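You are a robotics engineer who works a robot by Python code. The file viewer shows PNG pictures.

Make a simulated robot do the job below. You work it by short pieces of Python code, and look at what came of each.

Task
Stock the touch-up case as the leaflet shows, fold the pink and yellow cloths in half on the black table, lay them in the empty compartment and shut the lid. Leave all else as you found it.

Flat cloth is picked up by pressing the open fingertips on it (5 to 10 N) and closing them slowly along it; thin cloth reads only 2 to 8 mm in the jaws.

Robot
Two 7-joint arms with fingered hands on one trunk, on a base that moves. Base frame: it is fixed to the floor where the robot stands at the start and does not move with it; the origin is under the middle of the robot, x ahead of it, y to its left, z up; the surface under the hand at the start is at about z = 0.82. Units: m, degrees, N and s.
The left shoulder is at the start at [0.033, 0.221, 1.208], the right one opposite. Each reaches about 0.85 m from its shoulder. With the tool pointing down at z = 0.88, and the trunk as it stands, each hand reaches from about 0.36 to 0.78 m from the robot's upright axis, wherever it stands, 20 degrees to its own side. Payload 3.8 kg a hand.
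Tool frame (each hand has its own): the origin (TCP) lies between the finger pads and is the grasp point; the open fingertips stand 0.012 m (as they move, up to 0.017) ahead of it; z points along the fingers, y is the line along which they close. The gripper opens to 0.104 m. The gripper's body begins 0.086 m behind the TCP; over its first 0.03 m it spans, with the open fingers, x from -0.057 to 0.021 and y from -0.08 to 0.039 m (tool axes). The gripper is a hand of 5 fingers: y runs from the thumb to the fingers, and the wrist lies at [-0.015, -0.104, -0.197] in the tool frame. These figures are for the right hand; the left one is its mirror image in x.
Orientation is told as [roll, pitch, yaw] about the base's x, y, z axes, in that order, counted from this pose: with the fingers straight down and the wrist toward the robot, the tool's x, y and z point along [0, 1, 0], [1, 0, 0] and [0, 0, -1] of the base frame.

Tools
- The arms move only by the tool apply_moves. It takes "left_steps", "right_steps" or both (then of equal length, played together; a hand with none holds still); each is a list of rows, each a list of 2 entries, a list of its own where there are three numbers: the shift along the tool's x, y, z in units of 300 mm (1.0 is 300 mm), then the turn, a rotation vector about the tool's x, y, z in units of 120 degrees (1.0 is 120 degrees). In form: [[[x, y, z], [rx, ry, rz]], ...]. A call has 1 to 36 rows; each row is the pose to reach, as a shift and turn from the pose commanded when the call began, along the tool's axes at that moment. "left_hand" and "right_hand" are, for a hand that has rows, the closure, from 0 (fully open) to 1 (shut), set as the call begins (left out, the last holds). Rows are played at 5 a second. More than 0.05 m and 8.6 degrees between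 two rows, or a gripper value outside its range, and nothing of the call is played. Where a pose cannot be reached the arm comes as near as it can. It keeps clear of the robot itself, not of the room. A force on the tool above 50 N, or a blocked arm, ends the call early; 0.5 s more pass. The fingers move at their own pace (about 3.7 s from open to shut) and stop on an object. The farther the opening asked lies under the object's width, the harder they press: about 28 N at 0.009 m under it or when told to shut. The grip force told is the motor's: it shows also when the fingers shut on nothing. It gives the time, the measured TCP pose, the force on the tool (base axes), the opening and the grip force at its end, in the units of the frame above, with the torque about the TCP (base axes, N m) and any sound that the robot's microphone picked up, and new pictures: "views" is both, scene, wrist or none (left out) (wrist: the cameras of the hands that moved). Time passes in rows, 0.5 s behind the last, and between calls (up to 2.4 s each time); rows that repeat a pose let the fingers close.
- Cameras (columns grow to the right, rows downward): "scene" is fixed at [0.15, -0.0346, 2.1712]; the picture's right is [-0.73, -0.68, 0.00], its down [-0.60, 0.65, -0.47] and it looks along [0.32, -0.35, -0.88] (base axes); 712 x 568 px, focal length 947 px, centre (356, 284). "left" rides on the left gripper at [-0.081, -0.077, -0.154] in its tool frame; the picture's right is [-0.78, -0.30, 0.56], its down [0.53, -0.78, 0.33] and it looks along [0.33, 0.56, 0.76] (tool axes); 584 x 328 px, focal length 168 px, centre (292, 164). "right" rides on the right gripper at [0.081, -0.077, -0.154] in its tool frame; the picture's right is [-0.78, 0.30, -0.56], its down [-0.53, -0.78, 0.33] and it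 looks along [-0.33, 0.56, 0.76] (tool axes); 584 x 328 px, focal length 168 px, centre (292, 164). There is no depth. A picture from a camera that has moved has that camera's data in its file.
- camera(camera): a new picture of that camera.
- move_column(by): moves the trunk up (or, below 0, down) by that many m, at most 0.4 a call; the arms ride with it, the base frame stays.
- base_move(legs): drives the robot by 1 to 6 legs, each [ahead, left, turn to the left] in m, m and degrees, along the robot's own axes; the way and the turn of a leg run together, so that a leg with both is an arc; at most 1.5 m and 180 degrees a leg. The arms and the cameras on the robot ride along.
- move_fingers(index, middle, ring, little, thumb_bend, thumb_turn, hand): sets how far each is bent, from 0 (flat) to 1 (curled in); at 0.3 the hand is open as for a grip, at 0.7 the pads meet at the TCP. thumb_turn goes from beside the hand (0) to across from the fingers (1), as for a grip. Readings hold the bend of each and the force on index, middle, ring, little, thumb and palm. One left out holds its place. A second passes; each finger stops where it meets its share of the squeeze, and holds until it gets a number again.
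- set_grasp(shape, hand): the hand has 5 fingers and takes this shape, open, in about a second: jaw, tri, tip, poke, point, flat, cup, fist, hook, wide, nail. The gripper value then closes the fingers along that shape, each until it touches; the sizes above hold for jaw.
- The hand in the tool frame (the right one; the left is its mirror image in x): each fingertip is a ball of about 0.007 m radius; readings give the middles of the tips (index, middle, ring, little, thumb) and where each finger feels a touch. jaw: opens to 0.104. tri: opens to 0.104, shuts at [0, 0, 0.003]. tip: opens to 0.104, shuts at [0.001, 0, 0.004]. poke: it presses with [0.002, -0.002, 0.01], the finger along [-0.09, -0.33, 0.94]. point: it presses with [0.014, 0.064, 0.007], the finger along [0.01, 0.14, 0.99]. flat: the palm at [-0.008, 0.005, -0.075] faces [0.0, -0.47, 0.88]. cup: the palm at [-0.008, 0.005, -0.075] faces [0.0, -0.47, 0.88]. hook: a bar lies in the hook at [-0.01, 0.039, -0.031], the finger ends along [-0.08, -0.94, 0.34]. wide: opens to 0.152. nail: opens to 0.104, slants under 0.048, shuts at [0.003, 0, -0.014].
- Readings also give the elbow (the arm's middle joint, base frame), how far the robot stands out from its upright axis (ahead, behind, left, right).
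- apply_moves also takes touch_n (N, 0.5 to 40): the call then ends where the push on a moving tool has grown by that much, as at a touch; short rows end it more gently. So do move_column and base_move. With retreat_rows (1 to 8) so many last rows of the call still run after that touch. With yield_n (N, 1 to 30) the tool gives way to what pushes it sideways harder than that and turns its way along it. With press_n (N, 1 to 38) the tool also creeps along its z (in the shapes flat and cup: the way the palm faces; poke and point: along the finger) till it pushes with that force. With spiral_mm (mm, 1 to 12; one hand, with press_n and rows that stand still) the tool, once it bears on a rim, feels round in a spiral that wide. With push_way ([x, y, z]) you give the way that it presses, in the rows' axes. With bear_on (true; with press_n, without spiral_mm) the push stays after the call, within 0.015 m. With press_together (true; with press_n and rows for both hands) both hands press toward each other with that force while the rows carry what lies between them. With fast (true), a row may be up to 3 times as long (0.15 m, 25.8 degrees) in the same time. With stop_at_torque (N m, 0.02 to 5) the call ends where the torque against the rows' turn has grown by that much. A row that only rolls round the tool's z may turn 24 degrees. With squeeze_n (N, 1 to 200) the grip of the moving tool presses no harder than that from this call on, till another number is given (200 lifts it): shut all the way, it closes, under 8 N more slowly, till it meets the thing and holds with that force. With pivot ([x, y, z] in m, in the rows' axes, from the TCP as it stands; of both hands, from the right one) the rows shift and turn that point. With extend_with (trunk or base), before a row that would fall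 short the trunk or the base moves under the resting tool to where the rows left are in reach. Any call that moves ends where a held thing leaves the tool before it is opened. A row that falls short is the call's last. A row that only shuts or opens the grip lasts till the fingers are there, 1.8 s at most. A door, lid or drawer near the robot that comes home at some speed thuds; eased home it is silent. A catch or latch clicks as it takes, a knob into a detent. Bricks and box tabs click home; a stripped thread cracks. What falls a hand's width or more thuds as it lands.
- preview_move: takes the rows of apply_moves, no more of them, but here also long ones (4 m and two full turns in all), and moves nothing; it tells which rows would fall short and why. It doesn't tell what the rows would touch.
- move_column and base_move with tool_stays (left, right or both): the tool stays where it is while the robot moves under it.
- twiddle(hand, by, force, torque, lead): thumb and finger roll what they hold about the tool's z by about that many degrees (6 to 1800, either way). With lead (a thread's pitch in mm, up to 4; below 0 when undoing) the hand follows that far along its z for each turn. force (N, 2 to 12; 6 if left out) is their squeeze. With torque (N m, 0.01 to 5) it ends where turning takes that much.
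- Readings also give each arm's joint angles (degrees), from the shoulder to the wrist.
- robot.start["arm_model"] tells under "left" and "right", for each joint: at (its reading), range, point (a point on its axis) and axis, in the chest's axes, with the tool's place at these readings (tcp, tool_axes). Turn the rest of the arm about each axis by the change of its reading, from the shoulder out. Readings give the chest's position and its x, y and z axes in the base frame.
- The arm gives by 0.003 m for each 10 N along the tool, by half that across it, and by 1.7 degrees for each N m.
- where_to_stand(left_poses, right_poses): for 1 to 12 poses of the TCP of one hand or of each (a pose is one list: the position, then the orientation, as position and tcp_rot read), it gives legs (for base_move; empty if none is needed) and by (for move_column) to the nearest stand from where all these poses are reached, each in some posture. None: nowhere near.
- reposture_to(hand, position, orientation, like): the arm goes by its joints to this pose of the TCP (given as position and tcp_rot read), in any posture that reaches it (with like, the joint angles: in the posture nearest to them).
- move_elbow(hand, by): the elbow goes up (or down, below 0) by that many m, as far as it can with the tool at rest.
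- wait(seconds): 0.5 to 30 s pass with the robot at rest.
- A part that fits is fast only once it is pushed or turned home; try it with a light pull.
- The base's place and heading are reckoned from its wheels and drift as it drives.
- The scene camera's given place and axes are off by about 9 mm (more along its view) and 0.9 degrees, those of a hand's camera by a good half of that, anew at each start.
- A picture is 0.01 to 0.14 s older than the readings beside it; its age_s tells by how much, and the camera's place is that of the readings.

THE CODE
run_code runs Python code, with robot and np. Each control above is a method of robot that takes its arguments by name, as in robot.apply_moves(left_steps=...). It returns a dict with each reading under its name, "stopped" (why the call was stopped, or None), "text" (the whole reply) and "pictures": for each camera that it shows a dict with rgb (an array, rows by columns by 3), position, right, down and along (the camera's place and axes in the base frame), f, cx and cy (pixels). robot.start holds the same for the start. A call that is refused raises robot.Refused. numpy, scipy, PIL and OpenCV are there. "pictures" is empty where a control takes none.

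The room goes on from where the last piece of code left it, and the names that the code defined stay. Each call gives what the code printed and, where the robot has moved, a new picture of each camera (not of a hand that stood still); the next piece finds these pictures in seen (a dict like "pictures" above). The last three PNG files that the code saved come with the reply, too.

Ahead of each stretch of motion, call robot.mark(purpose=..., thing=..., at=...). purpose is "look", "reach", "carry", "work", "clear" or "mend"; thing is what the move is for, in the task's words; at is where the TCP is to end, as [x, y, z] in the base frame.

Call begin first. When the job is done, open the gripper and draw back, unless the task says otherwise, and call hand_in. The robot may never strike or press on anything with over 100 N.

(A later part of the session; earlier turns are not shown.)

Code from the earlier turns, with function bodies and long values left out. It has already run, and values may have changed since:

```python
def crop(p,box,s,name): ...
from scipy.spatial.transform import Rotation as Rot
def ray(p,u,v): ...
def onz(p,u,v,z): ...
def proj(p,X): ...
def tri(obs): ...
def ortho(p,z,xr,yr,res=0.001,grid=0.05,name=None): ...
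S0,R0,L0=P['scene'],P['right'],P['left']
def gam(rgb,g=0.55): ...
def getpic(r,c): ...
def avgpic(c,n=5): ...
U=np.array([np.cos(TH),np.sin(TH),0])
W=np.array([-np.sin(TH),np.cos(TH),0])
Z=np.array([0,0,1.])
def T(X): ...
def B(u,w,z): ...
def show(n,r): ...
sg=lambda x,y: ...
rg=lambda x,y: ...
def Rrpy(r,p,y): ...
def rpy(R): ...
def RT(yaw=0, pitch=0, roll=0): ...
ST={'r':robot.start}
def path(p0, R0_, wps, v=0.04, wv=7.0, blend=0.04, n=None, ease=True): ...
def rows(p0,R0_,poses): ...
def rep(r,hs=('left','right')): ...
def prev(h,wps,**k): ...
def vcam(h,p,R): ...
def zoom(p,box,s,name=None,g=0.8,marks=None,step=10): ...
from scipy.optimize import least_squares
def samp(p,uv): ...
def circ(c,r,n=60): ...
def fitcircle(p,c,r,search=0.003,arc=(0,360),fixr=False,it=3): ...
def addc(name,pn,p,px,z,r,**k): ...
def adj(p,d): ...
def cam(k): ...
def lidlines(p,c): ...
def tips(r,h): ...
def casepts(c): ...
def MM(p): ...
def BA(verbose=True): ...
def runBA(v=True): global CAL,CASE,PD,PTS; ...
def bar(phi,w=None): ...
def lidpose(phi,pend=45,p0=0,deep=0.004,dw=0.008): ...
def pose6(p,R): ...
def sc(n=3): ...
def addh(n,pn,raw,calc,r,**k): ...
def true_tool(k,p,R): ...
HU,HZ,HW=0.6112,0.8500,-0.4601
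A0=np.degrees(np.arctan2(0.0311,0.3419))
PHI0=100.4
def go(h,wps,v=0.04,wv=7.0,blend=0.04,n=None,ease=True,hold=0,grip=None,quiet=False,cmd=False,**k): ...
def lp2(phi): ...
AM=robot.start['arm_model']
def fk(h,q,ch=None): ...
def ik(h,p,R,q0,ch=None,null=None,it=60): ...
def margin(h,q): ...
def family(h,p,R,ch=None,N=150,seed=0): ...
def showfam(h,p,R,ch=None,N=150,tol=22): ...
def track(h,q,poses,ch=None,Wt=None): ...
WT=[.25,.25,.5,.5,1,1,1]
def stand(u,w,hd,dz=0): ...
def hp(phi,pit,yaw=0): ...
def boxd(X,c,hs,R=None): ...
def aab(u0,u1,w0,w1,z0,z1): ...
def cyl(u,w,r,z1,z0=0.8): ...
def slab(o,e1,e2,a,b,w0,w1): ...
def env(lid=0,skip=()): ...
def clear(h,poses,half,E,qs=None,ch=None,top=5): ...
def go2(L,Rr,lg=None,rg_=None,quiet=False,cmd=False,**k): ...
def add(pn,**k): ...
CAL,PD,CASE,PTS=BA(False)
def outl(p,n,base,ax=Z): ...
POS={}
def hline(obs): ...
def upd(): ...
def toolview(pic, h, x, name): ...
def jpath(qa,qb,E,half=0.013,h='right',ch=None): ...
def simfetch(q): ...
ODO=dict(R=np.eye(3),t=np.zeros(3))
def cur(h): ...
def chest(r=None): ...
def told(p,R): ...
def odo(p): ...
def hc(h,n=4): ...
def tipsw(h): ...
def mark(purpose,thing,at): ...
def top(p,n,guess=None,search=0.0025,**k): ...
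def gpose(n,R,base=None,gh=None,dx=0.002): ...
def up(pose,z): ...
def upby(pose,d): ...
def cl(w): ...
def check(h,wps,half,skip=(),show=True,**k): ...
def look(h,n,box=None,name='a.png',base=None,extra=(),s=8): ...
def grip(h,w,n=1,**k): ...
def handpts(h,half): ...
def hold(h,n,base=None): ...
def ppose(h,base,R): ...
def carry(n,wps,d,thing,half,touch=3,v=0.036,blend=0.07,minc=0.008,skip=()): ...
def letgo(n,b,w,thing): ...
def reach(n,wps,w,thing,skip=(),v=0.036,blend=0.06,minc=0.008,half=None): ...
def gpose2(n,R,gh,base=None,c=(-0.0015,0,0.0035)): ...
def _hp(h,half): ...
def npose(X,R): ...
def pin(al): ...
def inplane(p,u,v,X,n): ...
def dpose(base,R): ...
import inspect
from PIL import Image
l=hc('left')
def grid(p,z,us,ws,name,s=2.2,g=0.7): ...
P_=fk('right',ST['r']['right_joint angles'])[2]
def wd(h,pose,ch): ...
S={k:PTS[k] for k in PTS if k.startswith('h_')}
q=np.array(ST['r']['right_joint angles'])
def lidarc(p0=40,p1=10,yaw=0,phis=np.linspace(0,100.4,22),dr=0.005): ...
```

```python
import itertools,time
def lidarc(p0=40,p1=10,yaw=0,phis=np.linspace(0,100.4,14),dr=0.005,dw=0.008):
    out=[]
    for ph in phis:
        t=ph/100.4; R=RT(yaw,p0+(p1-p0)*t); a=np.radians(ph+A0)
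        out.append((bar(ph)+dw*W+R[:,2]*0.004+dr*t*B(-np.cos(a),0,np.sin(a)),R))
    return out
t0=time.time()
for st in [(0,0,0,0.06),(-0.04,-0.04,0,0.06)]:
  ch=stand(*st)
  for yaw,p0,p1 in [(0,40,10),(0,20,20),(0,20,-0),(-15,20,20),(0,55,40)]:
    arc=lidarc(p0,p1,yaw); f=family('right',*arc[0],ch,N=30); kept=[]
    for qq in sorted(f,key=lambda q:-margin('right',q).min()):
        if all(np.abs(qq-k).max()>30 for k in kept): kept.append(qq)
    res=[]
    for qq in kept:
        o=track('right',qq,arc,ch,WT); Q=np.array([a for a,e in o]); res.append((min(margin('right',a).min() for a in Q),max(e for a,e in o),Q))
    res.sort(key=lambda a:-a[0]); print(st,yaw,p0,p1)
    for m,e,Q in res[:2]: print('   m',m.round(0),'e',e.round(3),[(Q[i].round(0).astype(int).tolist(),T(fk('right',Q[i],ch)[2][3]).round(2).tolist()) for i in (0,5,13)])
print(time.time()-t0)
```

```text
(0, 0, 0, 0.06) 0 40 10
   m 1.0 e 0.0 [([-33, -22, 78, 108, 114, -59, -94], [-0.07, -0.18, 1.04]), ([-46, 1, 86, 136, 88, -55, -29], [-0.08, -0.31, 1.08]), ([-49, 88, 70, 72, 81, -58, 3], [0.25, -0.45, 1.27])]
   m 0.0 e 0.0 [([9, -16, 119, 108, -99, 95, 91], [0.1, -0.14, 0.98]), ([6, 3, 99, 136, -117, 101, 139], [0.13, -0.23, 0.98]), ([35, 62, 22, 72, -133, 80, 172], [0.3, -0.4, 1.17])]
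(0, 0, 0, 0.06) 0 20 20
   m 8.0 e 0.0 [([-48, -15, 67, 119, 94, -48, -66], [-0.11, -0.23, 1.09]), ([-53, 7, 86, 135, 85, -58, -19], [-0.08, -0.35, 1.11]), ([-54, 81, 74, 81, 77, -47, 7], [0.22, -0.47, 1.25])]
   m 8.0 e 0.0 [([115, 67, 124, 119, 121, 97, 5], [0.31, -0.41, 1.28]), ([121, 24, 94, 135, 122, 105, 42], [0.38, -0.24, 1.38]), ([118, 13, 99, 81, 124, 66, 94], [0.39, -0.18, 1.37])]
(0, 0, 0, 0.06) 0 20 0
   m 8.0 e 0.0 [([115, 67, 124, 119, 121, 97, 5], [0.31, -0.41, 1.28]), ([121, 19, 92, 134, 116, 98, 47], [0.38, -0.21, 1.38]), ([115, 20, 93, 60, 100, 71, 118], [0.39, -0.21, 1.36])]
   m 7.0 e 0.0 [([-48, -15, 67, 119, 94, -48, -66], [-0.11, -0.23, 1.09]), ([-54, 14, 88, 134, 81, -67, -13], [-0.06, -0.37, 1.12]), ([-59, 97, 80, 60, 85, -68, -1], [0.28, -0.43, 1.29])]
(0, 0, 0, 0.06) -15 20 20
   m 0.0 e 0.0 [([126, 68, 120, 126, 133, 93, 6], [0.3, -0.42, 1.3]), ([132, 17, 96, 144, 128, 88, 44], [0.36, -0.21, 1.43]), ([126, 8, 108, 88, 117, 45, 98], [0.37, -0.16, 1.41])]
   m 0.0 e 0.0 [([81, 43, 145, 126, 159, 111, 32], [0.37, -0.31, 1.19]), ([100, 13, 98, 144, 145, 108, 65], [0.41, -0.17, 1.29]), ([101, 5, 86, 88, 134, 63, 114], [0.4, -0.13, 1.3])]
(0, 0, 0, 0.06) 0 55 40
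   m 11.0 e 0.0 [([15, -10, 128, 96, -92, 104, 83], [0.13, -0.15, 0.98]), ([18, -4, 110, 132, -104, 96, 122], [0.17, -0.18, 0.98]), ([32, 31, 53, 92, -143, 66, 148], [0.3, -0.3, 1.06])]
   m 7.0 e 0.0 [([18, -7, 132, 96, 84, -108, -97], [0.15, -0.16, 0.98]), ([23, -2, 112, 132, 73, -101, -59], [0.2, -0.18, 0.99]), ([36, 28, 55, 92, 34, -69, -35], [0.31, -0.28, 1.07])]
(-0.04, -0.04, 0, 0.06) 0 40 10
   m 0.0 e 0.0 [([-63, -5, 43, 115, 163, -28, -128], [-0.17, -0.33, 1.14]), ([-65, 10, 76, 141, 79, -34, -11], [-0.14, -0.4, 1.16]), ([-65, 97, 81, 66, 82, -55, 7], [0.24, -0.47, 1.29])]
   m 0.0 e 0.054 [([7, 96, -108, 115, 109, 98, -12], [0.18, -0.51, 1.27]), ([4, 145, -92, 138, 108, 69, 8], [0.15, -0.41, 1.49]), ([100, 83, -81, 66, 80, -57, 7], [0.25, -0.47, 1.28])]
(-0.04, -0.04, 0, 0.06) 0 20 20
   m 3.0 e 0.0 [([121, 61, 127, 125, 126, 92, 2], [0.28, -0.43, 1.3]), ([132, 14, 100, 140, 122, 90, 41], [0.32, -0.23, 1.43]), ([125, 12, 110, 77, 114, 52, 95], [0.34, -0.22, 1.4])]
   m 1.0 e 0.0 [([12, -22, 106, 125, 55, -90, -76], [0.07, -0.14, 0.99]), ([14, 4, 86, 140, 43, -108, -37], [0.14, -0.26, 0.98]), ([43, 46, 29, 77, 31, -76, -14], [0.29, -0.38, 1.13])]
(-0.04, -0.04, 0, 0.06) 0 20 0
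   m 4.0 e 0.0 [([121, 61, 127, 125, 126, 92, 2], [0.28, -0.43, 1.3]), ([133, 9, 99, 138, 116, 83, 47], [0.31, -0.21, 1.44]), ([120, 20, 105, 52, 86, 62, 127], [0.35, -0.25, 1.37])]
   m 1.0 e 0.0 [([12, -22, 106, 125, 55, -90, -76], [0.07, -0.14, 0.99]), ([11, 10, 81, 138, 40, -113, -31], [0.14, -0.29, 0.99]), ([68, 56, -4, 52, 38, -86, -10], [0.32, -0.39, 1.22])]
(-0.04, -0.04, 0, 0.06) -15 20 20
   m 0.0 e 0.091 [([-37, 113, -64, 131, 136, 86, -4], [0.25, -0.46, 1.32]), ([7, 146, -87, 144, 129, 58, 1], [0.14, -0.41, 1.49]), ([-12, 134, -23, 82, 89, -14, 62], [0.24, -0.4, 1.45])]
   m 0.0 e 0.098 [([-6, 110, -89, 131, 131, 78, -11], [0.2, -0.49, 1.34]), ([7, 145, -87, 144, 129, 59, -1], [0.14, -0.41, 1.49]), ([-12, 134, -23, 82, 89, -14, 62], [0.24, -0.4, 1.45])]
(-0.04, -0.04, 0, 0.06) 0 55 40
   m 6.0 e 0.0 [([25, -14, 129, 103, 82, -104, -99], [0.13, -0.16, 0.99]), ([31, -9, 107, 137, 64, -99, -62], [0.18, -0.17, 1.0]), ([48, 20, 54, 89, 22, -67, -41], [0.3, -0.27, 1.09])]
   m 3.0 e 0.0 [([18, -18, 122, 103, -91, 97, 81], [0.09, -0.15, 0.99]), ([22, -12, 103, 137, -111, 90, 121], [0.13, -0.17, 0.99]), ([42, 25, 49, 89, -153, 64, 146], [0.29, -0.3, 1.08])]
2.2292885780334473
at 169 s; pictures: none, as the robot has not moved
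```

```python
def lidarc(pp=(40,10,10),yaw=0,roll=0,phis=np.linspace(0,100.4,15),dr=0.005,dw=0.004):
    out=[]
    for ph in phis:
        t=ph/100.4; R=RT(yaw,np.interp(ph,[0,40,100.4],pp))@Rot.from_euler('y',roll,degrees=True).as_matrix(); a=np.radians(ph+A0)
        out.append((bar(ph)+dw*W+R[:,2]*0.004+dr*t*B(-np.cos(a),0,np.sin(a)),R))
    return out
print(T(lidarc(roll=20)[0][1][:,2]))
allr=[]
for st in [(0,0,0,0.06),(0,0,0,0.14),(-0.03,0.0,-8,0.06),(-0.03,0.0,-8,0.14),(-0.05,-0.1,0,0.06),(-0.05,-0.1,0,0.14)]:
  ch=stand(*st); best=[]
  for yaw,roll in itertools.product([0,12],[-20,0,20]):
    f=family('right',*lidarc(yaw=yaw,roll=roll)[0],ch,N=36); kept=[]
    for qq in sorted(f,key=lambda q:-margin('right',q).min()):
        if all(np.abs(qq-k).max()>25 for k in kept): kept.append(qq)
    for pp in [(40,5,10),(40,20,30)]:
      arc=lidarc(pp,yaw,roll)
      for qq in kept:
        o=track('right',qq,arc,ch,WT); Q=np.array([a for a,e in o]); m=min(margin('right',a).min() for a in Q); e=max(e for a,e in o)
        el=np.array([fk('right',a,ch)[2][3] for a in Q]); dt=np.linalg.norm((el-ch[0])[:,:2],axis=1).min()
        if e<0.002 and dt>0.27: best.append((m,st,yaw,roll,pp,Q,T(el),dt))
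  best.sort(key=lambda a:-a[0]); allr+=best
  for b_ in best[:3]: print(b_[0].round(0),b_[1:5],[(b_[5][i].round(0).astype(int).tolist(),b_[6][i].round(2).tolist()) for i in (0,5,14)],b_[7].round(2))
```

```text
[ 0.604   0.342  -0.7198]
14.0 ((0, 0, 0, 0.06), 12, 20, (40, 20, 30)) [([-35, 1, 77, 85, -61, 86, 94], [-0.04, -0.29, 1.04]), ([-43, 17, 88, 112, -72, 81, 143], [-0.03, -0.37, 1.08]), ([-38, 84, 53, 56, -41, 51, 135], [0.24, -0.46, 1.25])] 0.29
13.0 ((0, 0, 0, 0.06), 0, 20, (40, 20, 30)) [([-41, -6, 72, 93, 126, -70, -87], [-0.07, -0.27, 1.06]), ([-53, 10, 85, 120, 108, -64, -30], [-0.07, -0.36, 1.11]), ([-50, 77, 67, 72, 118, -37, -23], [0.21, -0.47, 1.24])] 0.27
7.0 ((0, 0, 0, 0.06), 0, 20, (40, 5, 10)) [([-41, -6, 72, 93, 126, -70, -87], [-0.07, -0.27, 1.06]), ([-55, 18, 87, 120, 101, -73, -16], [-0.05, -0.39, 1.13]), ([-59, 91, 77, 56, 111, -58, -11], [0.26, -0.45, 1.28])] 0.27
22.0 ((0, 0, 0, 0.14), 12, 20, (40, 20, 30)) [([-33, 7, 68, 66, -57, 85, 79], [-0.01, -0.32, 1.11]), ([-44, 13, 77, 107, -72, 74, 132], [-0.04, -0.36, 1.16]), ([-20, 81, 25, 55, -31, 46, 122], [0.24, -0.45, 1.31])] 0.31
18.0 ((0, 0, 0, 0.14), 0, 20, (40, 20, 30)) [([-35, -1, 68, 75, 127, -73, -99], [-0.04, -0.28, 1.12]), ([-48, 6, 76, 115, 104, -62, -41], [-0.07, -0.34, 1.17]), ([-29, 71, 43, 71, 118, -34, -31], [0.2, -0.46, 1.27])] 0.28
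17.0 ((0, 0, 0, 0.14), 0, 20, (40, 5, 10)) [([-35, -1, 68, 75, 127, -73, -99], [-0.04, -0.28, 1.12]), ([-49, 13, 77, 116, 94, -69, -25], [-0.05, -0.37, 1.18]), ([-42, 89, 45, 58, 122, -47, -18], [0.25, -0.45, 1.34])] 0.28
18.0 ((-0.03, 0.0, -8, 0.06), 12, 0, (40, 20, 30)) [([-40, -2, 61, 103, 120, -57, -95], [-0.13, -0.27, 1.05]), ([-47, 23, 76, 126, 90, -59, -31], [-0.1, -0.39, 1.1]), ([-46, 100, 47, 64, 131, -26, -37], [0.2, -0.46, 1.3])] 0.28
9.0 ((-0.03, 0.0, -8, 0.06), 12, 20, (40, 20, 30)) [([-28, 7, 69, 87, -67, 82, 99], [-0.07, -0.3, 1.02]), ([-30, 27, 75, 111, -81, 81, 149], [-0.03, -0.39, 1.06]), ([-57, 117, 25, 34, 21, 53, 112], [0.26, -0.41, 1.31])] 0.3
9.0 ((-0.03, 0.0, -8, 0.06), 12, 0, (40, 5, 10)) [([-40, -2, 61, 103, 120, -57, -95], [-0.13, -0.27, 1.05]), ([-47, 33, 77, 125, 83, -72, -19], [-0.07, -0.43, 1.12]), ([-57, 116, 56, 42, 125, -51, -29], [0.26, -0.41, 1.32])] 0.28
28.0 ((-0.03, 0.0, -8, 0.14), 12, 20, (40, 20, 30)) [([-28, 13, 58, 69, 121, -79, -97], [-0.05, -0.33, 1.1]), ([-36, 24, 66, 106, 102, -71, -43], [-0.06, -0.39, 1.15]), ([59, 59, -16, 30, 108, -60, -54], [0.26, -0.4, 1.28])] 0.33
25.0 ((-0.03, 0.0, -8, 0.14), 0, 20, (40, 20, 30)) [([-28, 3, 62, 78, 119, -69, -94], [-0.07, -0.28, 1.09]), ([-35, 17, 67, 114, 92, -64, -33], [-0.07, -0.35, 1.13]), ([36, 66, -10, 55, 107, -40, -32], [0.21, -0.44, 1.26])] 0.28
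20.0 ((-0.03, 0.0, -8, 0.14), 12, 20, (40, 20, 30)) [([-23, 11, 64, 69, -67, 83, 85], [-0.04, -0.31, 1.09]), ([-28, 22, 68, 106, -84, 77, 138], [-0.04, -0.37, 1.12]), ([59, 58, -13, 30, -75, 61, 126], [0.26, -0.4, 1.28])] 0.31
12.0 ((-0.05, -0.1, 0, 0.06), 12, 20, (40, 5, 10)) [([123, 81, 133, 104, 90, 97, 6], [0.21, -0.55, 1.26]), ([133, 16, 103, 128, 97, 93, 54], [0.31, -0.31, 1.43]), ([120, 29, 115, 46, 99, 74, 118], [0.34, -0.35, 1.36])] 0.39
8.0 ((-0.05, -0.1, 0, 0.06), 12, 20, (40, 20, 30)) [([123, 81, 133, 104, 90, 97, 6], [0.21, -0.55, 1.26]), ([133, 24, 104, 129, 104, 103, 43], [0.31, -0.35, 1.42]), ([125, 26, 120, 64, 118, 74, 91], [0.33, -0.34, 1.38])] 0.4
2.0 ((-0.05, -0.1, 0, 0.06), 12, 20, (40, 20, 30)) [([-47, -4, 55, 104, -52, 62, 91], [-0.13, -0.38, 1.07]), ([-55, 18, 76, 129, -73, 57, 154], [-0.1, -0.49, 1.13]), ([-57, 93, 62, 64, -37, 35, 142], [0.22, -0.54, 1.27])] 0.29
19.0 ((-0.05, -0.1, 0, 0.14), 12, 20, (40, 20, 30)) [([-36, -2, 55, 87, 124, -68, -99], [-0.1, -0.37, 1.12]), ([-45, 12, 65, 123, 98, -60, -36], [-0.09, -0.45, 1.16]), ([20, 77, -9, 63, 130, -36, -41], [0.22, -0.53, 1.29])] 0.27
10.0 ((-0.05, -0.1, 0, 0.14), 12, 20, (40, 20, 30)) [([10, 80, -108, 87, 88, 92, 8], [0.17, -0.55, 1.27]), ([13, 131, -89, 123, 78, 54, 32], [0.14, -0.52, 1.51]), ([-32, 109, -2, 63, 36, 33, 93], [0.25, -0.51, 1.41])] 0.44
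5.0 ((-0.05, -0.1, 0, 0.14), 12, 20, (40, 5, 10)) [([10, 80, -108, 87, 88, 92, 8], [0.17, -0.55, 1.27]), ([12, 136, -82, 124, 69, 40, 49], [0.14, -0.5, 1.54]), ([-46, 127, -10, 48, 33, 47, 122], [0.3, -0.45, 1.43])] 0.42
at 169 s; pictures: none, as the robot has not moved
```

```python
r=ST['r']; x,y,hd=[float(v) for v in r['robot x, y, heading']] if 'robot x, y, heading' in r else (None,)*3
print(x,y,hd)
mark('clear','purple bottle',upby(cur('right'),0.10)[0])
r=robot.move_column(by=0.10); ST['r']=r; rep(r)
if not r['stopped']:
    tgt=np.array([0.0,0.0])-ODO['t'][:2]; dv=Rot.from_euler('z',-hd,degrees=True).as_matrix()[:2,:2]@(tgt-np.array([x,y])); print(dv)
    mark('reach','lid',cur('right')[0]+np.array([*(tgt-np.array([x,y])),0]))
    r=robot.base_move(legs=[[float(dv[0]),float(dv[1]),0]]); ST['r']=r; rep(r)
```

```text
-0.0398 -0.2277 -0.3
t 170.4 stopped: None
left T [0.3767 0.2269 1.1986] rpy [0.2, 0.2, -0.4] F [0.0, 0.1, -0.1] w 0.1035 g 0.0 elbow [-0.0246  0.2752  1.282 ] q [67.1, 71.2, -48.3, 116.1, -112.6, 82.1, -140.6] ff [0.0, 0.1, 0.1, 0.1, 0.0, 0.1]
right T [ 0.4021 -0.1307  0.9536] rpy [20.0, 0.1, -33.0] F [0.5, 0.3, 0.9] w 0.0453 g 0.1 elbow [ 0.3102 -0.518   1.085 ] q [24.7, 35.8, -65.2, 129.0, -3.8, -94.9, 107.6] ff [0.0, 0.0, 0.0, 0.0, 0.0, 0.0]
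    robot x, y, heading: [-0.0398, -0.2277, -0.3]
    chest position: [-0.0693, -0.2269, 1.3111]
[0.03927054 0.23467358]
t 172.8 stopped: None
left T [0.3176 0.4656 1.1996] rpy [0.1, 0.1, -0.3] F [0.4, 0.8, 0.3] w 0.1035 g 0.1 elbow [-0.0824  0.5114  1.2821] q [67.3, 71.1, -48.3, 116.0, -112.5, 82.3, -140.7] ff [0.0, 0.1, 0.1, 0.0, 0.0, 0.0]
right T [0.3442 0.1074 0.9549] rpy [19.9, 0.1, -32.8] F [0.5, 0.3, 0.8] w 0.0453 g 0.0 elbow [ 0.2535 -0.2801  1.0849] q [25.0, 35.8, -65.2, 129.1, -3.5, -95.2, 107.5] ff [0.0, 0.0, 0.0, 0.0, 0.1, 0.0]
    robot x, y, heading: [0.0002, 0.0113, -0.2]
    chest position: [-0.0298, 0.0148, 1.3108]
at 173 s; pictures: scene, right, left
```

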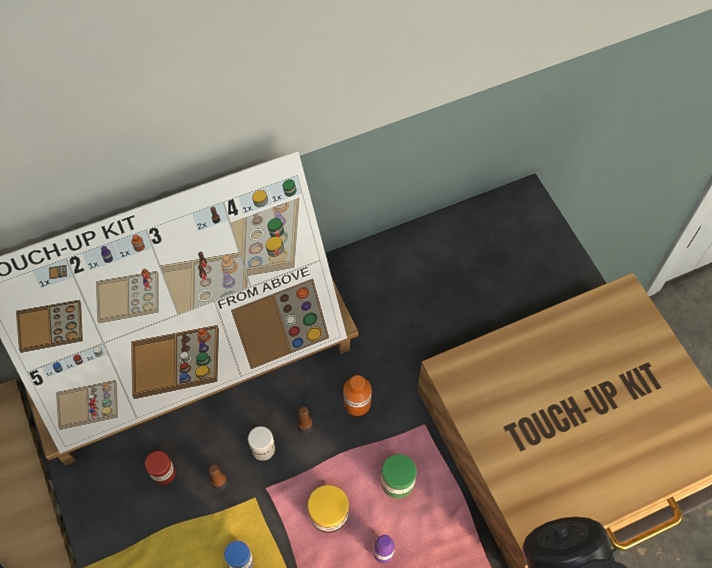

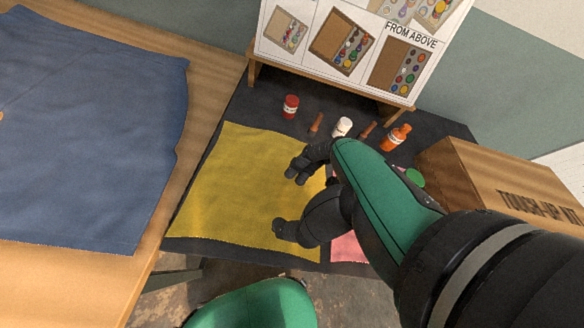

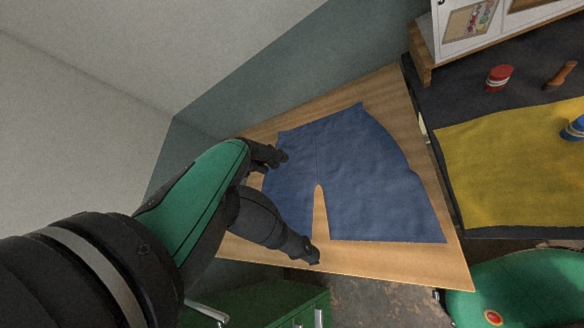

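```python
c=hc('right'); mk=[]
for n in POS: mk+=outl(c,n,POS[n])
for u in (0.2994,0.6105):
    for z in (0.916,0.8145): mk.append(proj(c,B(u,-0.2835,z)))
zoom(c,(270,80,470,200),6,'a.png',g=0.6,marks=mk)
for n in ['red','white','orange','green']:
    b,rr,e=top(c,n,search=0.006); print(n,T(b)-T(POS[n]),round(rr,4),round(e,5))
```

```text
red [-0.0005 -0.0021  0.    ] 0.0178 0.00063
white [ 0.0031 -0.0038  0.    ] 0.0175 0.00055
orange [ 0.0034 -0.0033  0.    ] 0.0118 0.00062
green [ 0.0045 -0.0028  0.    ] 0.0243 0.00048
at 173 s; pictures: a.png
```

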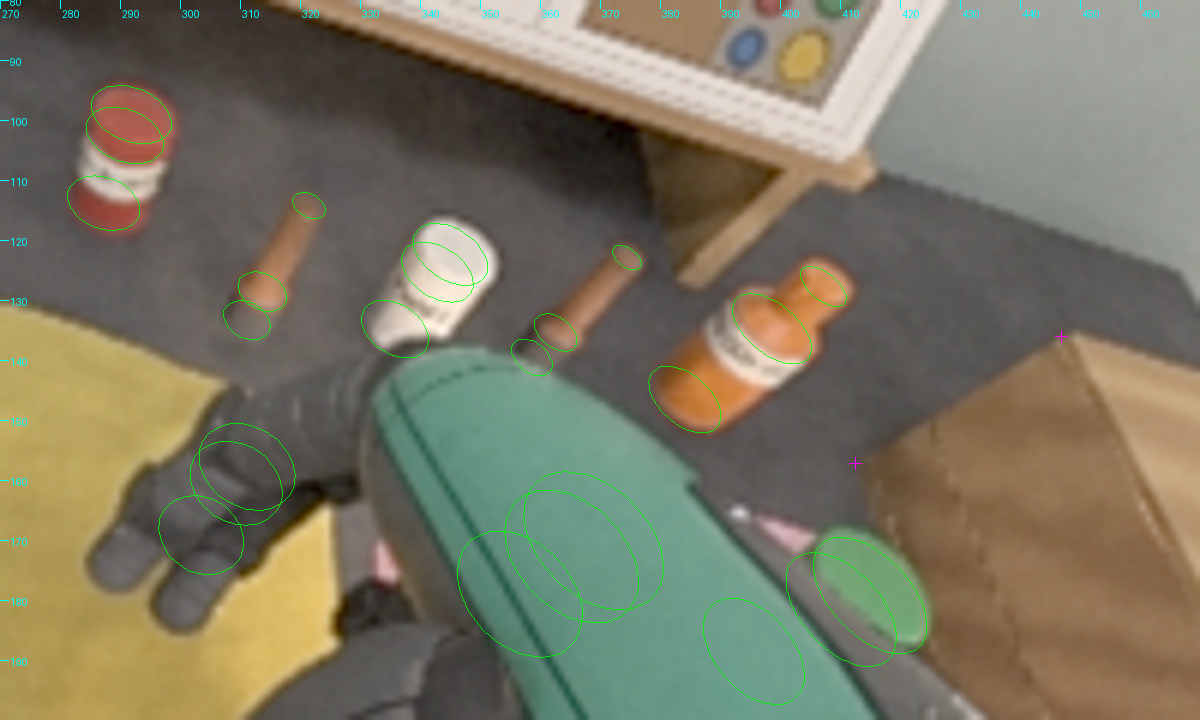

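```python
ODO['t']=B(0.0,-0.0035,0)
q=np.array(ST['r']['right_joint angles']); p_,R_=cur('right')
print(T(fk('right',q)[2][1]))
for yaw,roll in [(5,15),(0,0)]:
    arc=lidarc((40,20,30),yaw,roll); pre=(arc[0][0]-arc[0][1][:,2]*0.06,arc[0][1])
    print('fam pre'); k=showfam('right',*pre,N=60,tol=25)
    for mid in [[(B(0.42,-0.15,0.98),RT(0,10,10)),(B(0.36,-0.42,0.99),RT(5,20,15))]]:
        wps=mid+[pre]; ps=path(p_,R_,wps,v=0.04); o=track('right',q,ps,None,WT); Q=np.array([a for a,e in o])
        print(len(ps),'err',np.round([e for a,e in o],3).max()); 
        for a in Q[::3]: print('   ',a.round(0),T(fk('right',a)[2][3]).round(2))
        print(robot.preview_move(right_steps=rows(p_,R_,ps))['text'])
```

```text
[ 0.0896 -0.1895  1.3108]
fam pre
[   2.   89. -121.   89.  -84. -108. -165.] elbow [ 0.19 -0.46  1.28] margin 7.0
[-48.  -3.  71.  89. 130. -72. -92.] elbow [-0.1  -0.29  1.11] margin 18.0
[ -11.   -3.  108.   89.   90. -103.  -81.] elbow [ 0.03 -0.23  1.03] margin 12.0
[  12.   89. -132.   89.   97.  109.   15.] elbow [ 0.19 -0.46  1.28] margin 6.0
[ -18.   89. -101.   89.   96.  108.   15.] elbow [ 0.19 -0.46  1.28] margin 7.0
[-37.  -5.  82.  89. -63.  80.  94.] elbow [-0.07 -0.26  1.08] margin 18.0
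[139.  91. 102.  89.  96. 108.  15.] elbow [ 0.19 -0.46  1.28] margin 7.0
[-12.  -3. 107.  89. -89. 102.  99.] elbow [ 0.03 -0.23  1.03] margin 13.0
[111.  91. 131.  89.  95. 107.  15.] elbow [ 0.19 -0.47  1.28] margin 8.0
20 err 0.024
    [ 24.  39. -64. 131.  -3. -94. 107.] [ 0.25 -0.3   1.09]
    [ 19.  63. -58. 141.   2. -82. 106.] [ 0.24 -0.39  1.17]
    [  6.  93. -47. 144.   2. -60. 115.] [ 0.22 -0.45  1.31]
    [  5. 120. -65. 143. -33. -43. 152.] [ 0.2  -0.43  1.43]
    [  87.  146. -125.  131.  -80.    6.  160.] [-0.05 -0.45  1.31]
    [  80.  147. -129.  113.   19.   29.   59.] [-0.05 -0.44  1.34]
    [  87.  147. -145.   94.   27.   57.   42.] [-0.06 -0.44  1.3 ]
right hand would fall short: row 7, 8, 9, 10, 11, 12, 19, 20 (row 7: joint 4 at its end (1 is at the shoulder); short by 0.038 m and 2.0 degrees; another posture of the arm reaches the last pose; with extend_with the robot looks for a place from which the rows are in reach)
right fingertips at the last pose, as now bent (base frame): [[0.065, -0.527, 0.938], [0.063, -0.543, 0.935], [-0.006, -0.554, 0.952], [-0.013, -0.564, 0.954], [0.019, -0.52, 0.898]]
fam pre
[ -53.  -17.   65.  107.  132.  -50. -103.] elbow [-0.14 -0.22  1.13] margin 6.0
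[-26. -23.  91. 107. 105. -70. -90.] elbow [-0.06 -0.16  1.06] margin 0.0
[  15.   -7.  131.  107.   71. -108.  -92.] elbow [ 0.13 -0.16  1.02] margin 7.0
[  12.   93. -128.  107.  108.  107.   -4.] elbow [ 0.19 -0.47  1.3 ] margin 8.0
[-23.  92. -94. 107. 109. 108.  -4.] elbow [ 0.19 -0.46  1.29] margin 7.0
[-40. -22.  77. 107. -63.  59.  85.] elbow [-0.11 -0.19  1.09] margin 1.0
[  5. -14. 121. 107. -99.  97.  91.] elbow [ 0.08 -0.14  1.02] margin 9.0
[103.  87. 138. 107. 111. 110.  -3.] elbow [ 0.2  -0.46  1.29] margin 5.0
20 err 0.12
    [ 24.  39. -64. 131.  -3. -94. 107.] [ 0.25 -0.3   1.09]
    [ 19.  63. -58. 141.   2. -82. 106.] [ 0.24 -0.4   1.17]
    [  6.  94. -48. 144.   2. -59. 115.] [ 0.22 -0.45  1.31]
    [  5. 120. -66. 142. -35. -43. 154.] [ 0.2  -0.43  1.44]
    [  71.  138. -120.  131.  -84.   -9.  172.] [-0.   -0.46  1.37]
    [  61.  138. -122.  128.  -85.  -23.  172.] [ 0.01 -0.46  1.4 ]
    [  60.  147. -129.  129.  -97.  -29.  172.] [-0.03 -0.44  1.41]
right hand would fall short: row 6, 7, 8, 9, 10, 11, 18, 19, 20 (row 6: joint 4 at its end (1 is at the shoulder); short by 0.01 m and 1.0 degrees; another posture of the arm reaches the last pose; with extend_with the robot looks for a place from which the rows are in reach)
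right fingertips at the last pose, as now bent (base frame): [[0.07, -0.514, 0.938], [0.064, -0.528, 0.938], [-0.004, -0.518, 0.96], [-0.013, -0.526, 0.964], [0.024, -0.502, 0.9]]
at 173 s; pictures: scene
```

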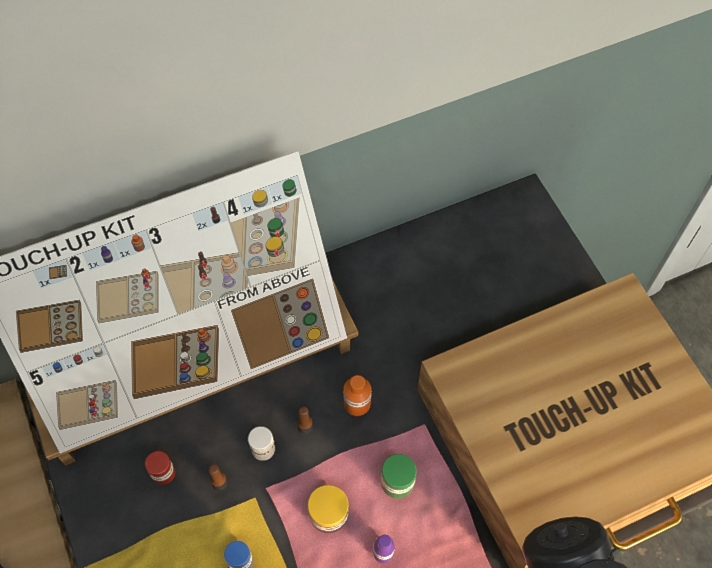

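```python
arc=lidarc((40,20,30),5,15); pre=(arc[0][0]-arc[0][1][:,2]*0.07+Z*0.01,arc[0][1])
qb,e=ik('right',*pre,np.array([-42,-3,75,89,122,-76,-90.])); print(qb.round(0),e)
for qa,qq in [(q,qb),(q,ik('right',*pre,np.array([-37,-5,82,89,-63,80,94.]))[0])]:
  print(qq.round(0))
  for t in np.linspace(0,1,11):
    a=qa+(qq-qa)*t; P,Rr,pts,_=fk('right',a)
    print(round(t,1),T(P).round(2),'z',T(Rr[:,2]).round(1),'wr',T(pts[5]).round(2),'el',T(pts[3]).round(2),clear('right',[(P,Rr)],0.03,env(0),[a],top=1))
```

```text
[-44.  -5.  78.  91. 124. -76. -87.] 2.8157684264824016e-06
[-44.  -5.  78.  91. 124. -76. -87.]
0.0 [0.34 0.1  0.95] z [ 0.1  0.3 -0.9] wr [0.23 0.04 1.14] el [ 0.25 -0.28  1.09] [('lid', (0.097, 0, 49))]
0.1 [0.34 0.1  0.94] z [-0.2  0.2 -1. ] wr [0.27 0.04 1.14] el [ 0.23 -0.28  1.07] [('lid', (0.089, 0, 49))]
0.2 [0.34 0.09 0.93] z [-0.4  0.2 -0.9] wr [0.32 0.02 1.14] el [ 0.2  -0.27  1.05] [('table', (0.089, 0, 6))]
0.3 [0.34 0.08 0.93] z [-0.6  0.2 -0.8] wr [ 0.36 -0.02  1.13] el [ 0.17 -0.27  1.04] [('table', (0.08, 0, 6))]
0.4 [0.34 0.05 0.92] z [-0.6  0.3 -0.7] wr [ 0.4  -0.08  1.1 ] el [ 0.14 -0.27  1.03] [('blue', (0.069, 0, 9))]
0.5 [0.35 0.01 0.92] z [-0.6  0.4 -0.6] wr [ 0.41 -0.15  1.06] el [ 0.1  -0.27  1.03] [('yellow', (0.061, 0, 38))]
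0.6 [ 0.36 -0.05  0.91] z [-0.5  0.6 -0.6] wr [ 0.39 -0.24  1.02] el [ 0.06 -0.28  1.03] [('purple', (0.015, 0, 19))]
0.7 [ 0.36 -0.13  0.9 ] z [-0.3  0.7 -0.6] wr [ 0.34 -0.34  0.99] el [ 0.02 -0.28  1.04] [('purple', (-0.0, 0, 6))]
0.8 [ 0.35 -0.23  0.89] z [-0.   0.8 -0.6] wr [ 0.26 -0.43  0.97] el [-0.02 -0.28  1.05] [('lid', (-0.024, 0, 18))]
0.9 [ 0.31 -0.35  0.9 ] z [ 0.3  0.6 -0.7] wr [ 0.16 -0.5   0.98] el [-0.06 -0.28  1.07] [('lid', (-0.018, 0, 20))]
1.0 [ 0.24 -0.48  0.94] z [ 0.6  0.3 -0.7] wr [ 0.04 -0.56  1.02] el [-0.1  -0.27  1.1 ] [('lid', (0.046, 0, 6))]
[-38.  -6.  83.  91. -62.  80.  96.]
0.0 [0.34 0.1  0.95] z [ 0.1  0.3 -0.9] wr [0.23 0.04 1.14] el [ 0.25 -0.28  1.09] [('lid', (0.097, 0, 49))]
0.1 [0.41 0.15 1.01] z [ 0.2  0.6 -0.8] wr [0.28 0.04 1.15] el [ 0.23 -0.28  1.07] [('lid', (0.089, 0, 49))]
0.2 [0.49 0.15 1.06] z [ 0.3  0.7 -0.6] wr [0.33 0.02 1.15] el [ 0.21 -0.27  1.05] [('lid', (0.088, 0, 49))]
0.3 [0.56 0.1  1.1 ] z [ 0.5  0.8 -0.4] wr [ 0.38 -0.02  1.14] el [ 0.18 -0.27  1.04] [('lid', (0.097, 0, 49))]
0.4 [0.61 0.02 1.12] z [ 0.6  0.7 -0.3] wr [ 0.41 -0.08  1.12] el [ 0.15 -0.27  1.03] [('lid', (0.114, 0, 49))]
0.5 [ 0.62 -0.07  1.11] z [ 0.7  0.7 -0.2] wr [ 0.42 -0.16  1.08] el [ 0.11 -0.27  1.03] [('lid', (0.119, 0, 51))]
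0.6 [ 0.61 -0.17  1.08] z [ 0.8  0.6 -0.2] wr [ 0.41 -0.25  1.04] el [ 0.08 -0.27  1.03] [('lid', (0.08, 0, 44))]
0.7 [ 0.56 -0.27  1.04] z [ 0.8  0.5 -0.3] wr [ 0.36 -0.35  1.01] el [ 0.04 -0.27  1.03] [('lid', (0.042, 0, 44))]
0.8 [ 0.48 -0.35  0.99] z [ 0.8  0.4 -0.4] wr [ 0.28 -0.44  0.99] el [-0.   -0.27  1.04] [('lid', (0.024, 0, 44))]
0.9 [ 0.37 -0.43  0.95] z [ 0.7  0.4 -0.6] wr [ 0.17 -0.51  0.99] el [-0.04 -0.27  1.06] [('lid', (0.002, 0, 24))]
1.0 [ 0.24 -0.48  0.94] z [ 0.6  0.3 -0.7] wr [ 0.04 -0.56  1.02] el [-0.08 -0.26  1.08] [('lid', (0.046, 0, 6))]
at 173 s; pictures: none, as the robot has not moved
```

```python
def jshow(qa,qb,E,half=0.03,n=21,h='right',v=False):
    best=(1,); 
    P0=fk(h,qa)[0];P1=fk(h,qb)[0]; dev=0; low=9
    for t in np.linspace(0,1,n):
        a=qa+(qb-qa)*t; P,Rr,pts,_=fk(h,a); c=clear(h,[(P,Rr)],half,E,[a],top=1)[0]
        s=np.clip((P-P0)@(P1-P0)/((P1-P0)@(P1-P0)),0,1); dev=max(dev,np.linalg.norm(P-P0-s*(P1-P0))); low=min(low,P[2])
        if c[1][0]<best[0]: best=(c[1][0],c[0],round(t,2))
        if v: print(round(t,2),T(P).round(2),'wr',T(pts[5]).round(2),'el',T(pts[3]).round(2),c)
    return best,'dev',round(dev,2),'low',round(low,3)
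for X,R in [(B(0.27,-0.47,1.06),lidarc((25,20,30),5,15)[0][1]),(B(0.25,-0.48,1.03),lidarc((35,20,30),5,15)[0][1]),(B(0.28,-0.47,1.09),lidarc((40,20,30),5,15)[0][1])]:
    for q3 in (75,60):
        qb,e=ik('right',X,R,np.array([-44,5,q3,110,110,-70,-60.])); 
        o=track('right',qb,path(X,R,[pre,arc[0]],v=0.03),None,WT)
        print(T(X),qb.round(0),round(e,4),T(fk('right',qb)[2][3]).round(2),jshow(q,qb,env(0)),'then',o[-1][0].round(0))
```

```text
[ 0.27 -0.47  1.06] [-53.  -0.  85. 115. 112. -71. -51.] 0.0002 [-0.12 -0.31  1.14] ((0.031, 'lid', np.float64(0.75)), 'dev', np.float64(0.08), 'low', np.float64(0.953)) then [-39.  -2.  70.  85. 122. -71. -94.]
[ 0.27 -0.47  1.06] [-58.   0.  83. 115. 116. -67. -53.] 0.0002 [-0.13 -0.32  1.16] ((0.026, 'lid', np.float64(0.75)), 'dev', np.float64(0.08), 'low', np.float64(0.945)) then [-43.  -1.  66.  85. 128. -68. -96.]
[ 0.25 -0.48  1.03] [-47.  -4.  86. 107. 119. -75. -67.] 0.0 [-0.11 -0.28  1.11] ((0.023, 'lid', np.float64(0.8)), 'dev', np.float64(0.09), 'low', np.float64(0.947)) then [-37.  -3.  72.  85. 119. -72. -93.]
[ 0.25 -0.48  1.03] [-53.  -4.  81. 107. 125. -70. -70.] 0.0001 [-0.12 -0.29  1.14] ((0.013, 'lid', np.float64(0.8)), 'dev', np.float64(0.08), 'low', np.float64(0.937)) then [-42.  -1.  67.  85. 126. -68. -96.]
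[ 0.28 -0.47  1.09] [-46.  -3.  89. 113. 121. -72. -60.] 0.0002 [-0.1  -0.29  1.11] ((0.065, 'lid', np.float64(0.75)), 'dev', np.float64(0.09), 'low', np.float64(0.955)) then [-36.  -3.  73.  85. 118. -73. -92.]
[ 0.28 -0.47  1.09] [-53.  -2.  85. 113. 127. -67. -64.] 0.0 [-0.12 -0.3   1.14] ((0.057, 'lid', np.float64(0.75)), 'dev', np.float64(0.08), 'low', np.float64(0.95)) then [-41.  -1.  67.  85. 125. -69. -95.]
at 173 s; pictures: none, as the robot has not moved
```

```python
X=B(0.28,-0.47,1.09); Rr=lidarc((40,20,30),5,15)[0][1]
w1=(B(0.41,0.03,1.015),RT(-10,0,15))
ps=path(p_,R_,[w1]); qa=track('right',q,ps,None,WT)[-1][0]; qb,e=ik('right',X,Rr,np.array([-46,-3,89,113,121,-72,-60.]))
print(qa.round(0),jshow(qa,qb,env(0)))
ok,c=check('right',[w1],0.03)
if ok:
    mark('reach','lid',arc[0][0])
    r=go('right',[w1],v=0.04,grip=cl(0.03))
    tp,tR=told(X,Rr)
    try:
        r=robot.reposture_to(hand='right',position=[float(v) for v in tp],orientation=[float(v) for v in (tR if np.ndim(tR)==1 else rpy(tR))],like=[float(v) for v in qb]); ST['r']=r; rep(r,('right',))
    except robot.Refused as ex: print('refused',ex)
```

```text
[ 27.  49. -49. 136.  14. -96.  97.] ((0.097, 'lid', np.float64(0.8)), 'dev', np.float64(0.06), 'low', np.float64(1.015))
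5 rows ['every row is in reach'] [('lid', (0.102, 0, 49)), ('blue', (0.111, 0, 6)), ('table', (0.133, 0, 6)), ('handle', (0.154, 0, 49))] q [ 27.  49. -49. 136.  14. -96.  97.] minmarg 8.0 q6 96.0
t 174.4 stopped: None
right T [0.4105 0.032  1.0148] rpy [15.1, 0.3, -32.8] F [0.2, 0.1, 0.8] w 0.0304 g 0.0 elbow [ 0.2745 -0.3376  1.139 ] q [28.8, 50.2, -50.7, 135.7, 15.9, -95.4, 98.4] ff [0.0, 0.0, 0.0, 0.1, 0.1, 0.1]
    right joints allow a turn about the tool's z of: [60.0, -70.0]
    robot x, y, heading: [0.0002, 0.0111, -0.2]
    chest position: [-0.0301, 0.0129, 1.3108]
t 179.3 stopped: None
right T [ 0.2805 -0.4658  1.09  ] rpy [15.1, -40.0, -18.0] F [-0.3, 1.0, 0.9] w 0.0304 g 0.1 elbow [-0.1117 -0.2898  1.124 ] q [-49.8, -2.9, 86.4, 114.0, 124.6, -69.0, -61.9] ff [0.0, 0.0, 0.0, 0.0, 0.1, 0.1]
    robot x, y, heading: [0.0002, 0.0111, -0.2]
    chest position: [-0.0302, 0.0128, 1.3108]
at 179 s; pictures: scene, right
```

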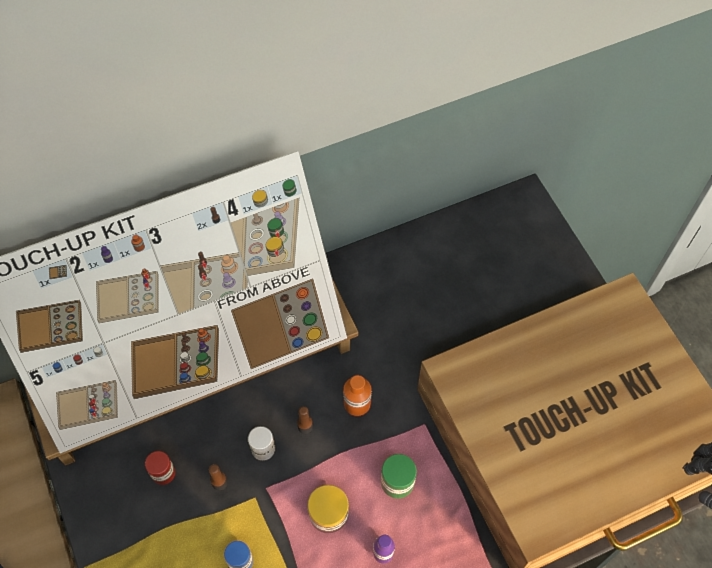

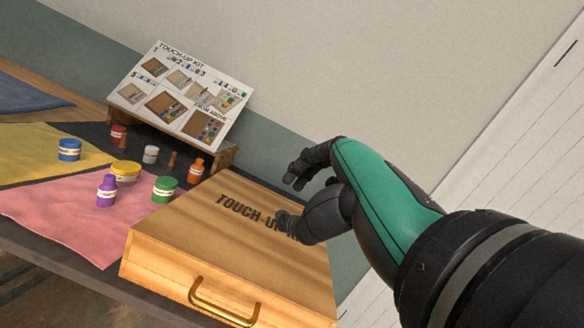

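```python
c1=hc('right'); s=sc()
def barmarks(p,u,z,ws=np.linspace(-0.50,-0.42,5)): return list(proj(p,np.array([B(u,w,z) for w in ws])))
cm=lambda p:list(proj(p,np.array([B(u,w,z) for u in (0.2994,0.6105) for w in (-0.2835,-0.636) for z in (0.916,0.851,0.8145)])))
zoom(c1,(110,215,350,328),5,'r.png',g=0.9,marks=barmarks(c1,0.2758,0.8805)+cm(c1))
zoom(s,(590,480,700,568),9,'s.png',g=0.9,marks=barmarks(s,0.2758,0.8805)+cm(s))
```

```text
at 179 s; pictures: r.png, s.png
```

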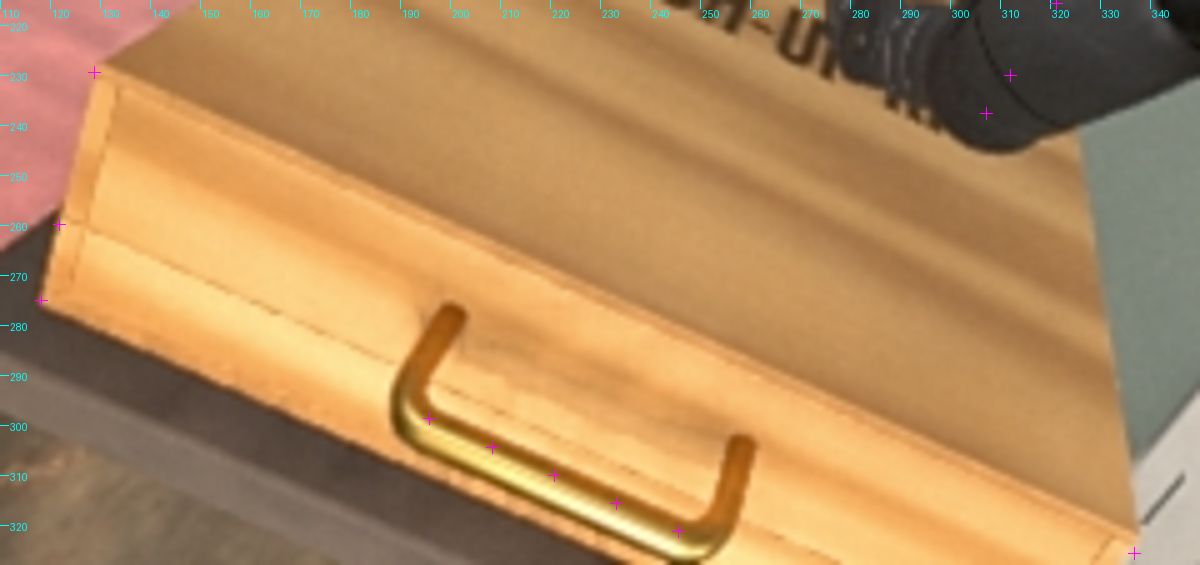

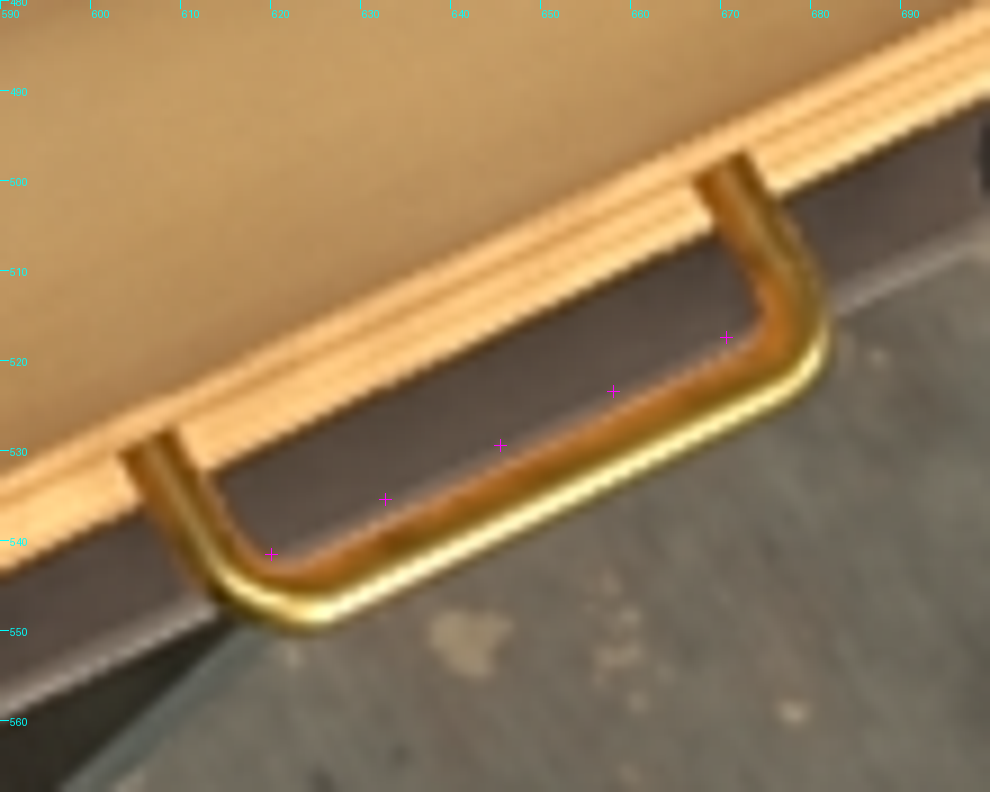

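```python
def linedist(p,u,z,pt):
    a,b=proj(p,B(u,-0.42,z)),proj(p,B(u,-0.50,z)); n=np.array([b[1]-a[1],a[0]-b[0]]); return (np.array(pt)-a)@n/np.linalg.norm(n)
s_=least_squares(lambda x:[linedist(c1,*x,(220,312.2)),linedist(s,*x,(648,534.0))],[0.27,0.88]); print(s_.x)
for pt in [(200.5,277.5),(258.5,303.5)]: 
    o=np.array(c1['position']); dd=onz(c1,pt,0.8)-o; t=(0.2994-o@U)/(dd@U); print(T(o+t*dd))
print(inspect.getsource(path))
```

```text
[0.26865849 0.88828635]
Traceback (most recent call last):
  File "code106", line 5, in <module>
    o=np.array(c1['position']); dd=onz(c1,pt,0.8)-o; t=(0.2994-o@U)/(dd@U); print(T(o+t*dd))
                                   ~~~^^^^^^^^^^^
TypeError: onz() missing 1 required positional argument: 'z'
at 179 s; pictures: none, as the robot has not moved
```

```python
for pt in [(200.5,277.5),(258.5,303.5),(131,227.3),(125,259.5),(118,275.5),(338,322.3)]: 
    o=np.array(c1['position']); dd=onz(c1,*pt,0.8)-o; t=(0.2994-o@U)/(dd@U); print(pt,T(o+t*dd))
for pt in [(606.5,529),(670,498.5)]: print(T(onz(s,*pt,0.883)))
```

```text
(200.5, 277.5) [ 0.2994 -0.4094  0.8878]
(258.5, 303.5) [ 0.2994 -0.5101  0.889 ]
(131, 227.3) [ 0.2994 -0.2858  0.9218]
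(125, 259.5) [ 0.2994 -0.2882  0.8546]
(118, 275.5) [ 0.2994 -0.2831  0.8133]
(338, 322.3) [ 0.2994 -0.6337  0.9236]
[ 0.2974 -0.4111  0.883 ]
[ 0.2981 -0.5123  0.883 ]
at 179 s; pictures: none, as the robot has not moved
```

```python
RB=0.3435; A0=5.6
def lidarc(pp=(40,20,30),yaw=5,roll=15,phis=np.linspace(0,100.4,15),dr=0.0,dw=0.0,deep=0.007):
    out=[]
    for ph in phis:
        t=ph/100.4; R=RT(yaw,np.interp(ph,[0,40,100.4],pp))@Rot.from_euler('y',roll,degrees=True).as_matrix(); a=np.radians(ph+A0)
        out.append((bar(ph)+dw*W+R[:,2]*deep+dr*t*B(-np.cos(a),0,np.sin(a)),R))
    return out
arc=lidarc(); g=arc[0]; print(T(bar(0)),T(g[0]),T(bar(100.4)))
pre=(g[0]-g[1][:,2]*0.055,g[1]); nr=(g[0]-g[1][:,2]*0.025,g[1])
ok,c=check('right',[pre,nr],0.019,v=0.03,blend=0.03)
if ok:
    r=go('right',[pre,nr],v=0.03,blend=0.03,grip=cl(0.025)); print(r['right_fingertips'])
    c2=hc('right'); zoom(c2,(220,140,360,260),8,'r.png',g=0.8,marks=barmarks(c2,*T(bar(0))[[0,2]])+list(proj(c2,tipsw('right'))))
```

```text
[ 0.2693 -0.4601  0.8835] [ 0.2735 -0.4579  0.8783] [ 0.7059 -0.4601  1.1802]
9 rows ['every row is in reach'] [('lid', (0.009, 8, 6)), ('handle', (0.015, 8, 24)), ('cF', (0.053, 8, 6)), ('div', (0.053, 8, 6))] q [-41.  -3.  73.  87. 123. -73. -92.] minmarg 17.0 q6 75.0
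t 181.8 stopped: None
right T [ 0.2579 -0.4625  0.8965] rpy [15.1, -39.8, -18.0] F [-0.2, 0.8, 1.1] w 0.0267 g 0.0 elbow [-0.0983 -0.2959  1.1123] q [-49.1, -0.3, 64.5, 86.9, 133.5, -67.1, -96.7] ff [0.1, 0.0, 0.0, 0.0, 0.0, 0.0]
    right joints allow a turn about the tool's z of: [60.0, -110.0]
    robot x, y, heading: [0.0002, 0.0111, -0.2]
    chest position: [-0.0301, 0.0127, 1.3098]
[[0.0079, 0.0203, 0.0041], [-0.009, 0.019, 0.0044], [-0.0249, -0.0072, -0.0549], [-0.036, -0.0083, -0.0621], [0.0, -0.0197, 0.0029]]
at 182 s; pictures: scene, right, r.png
```

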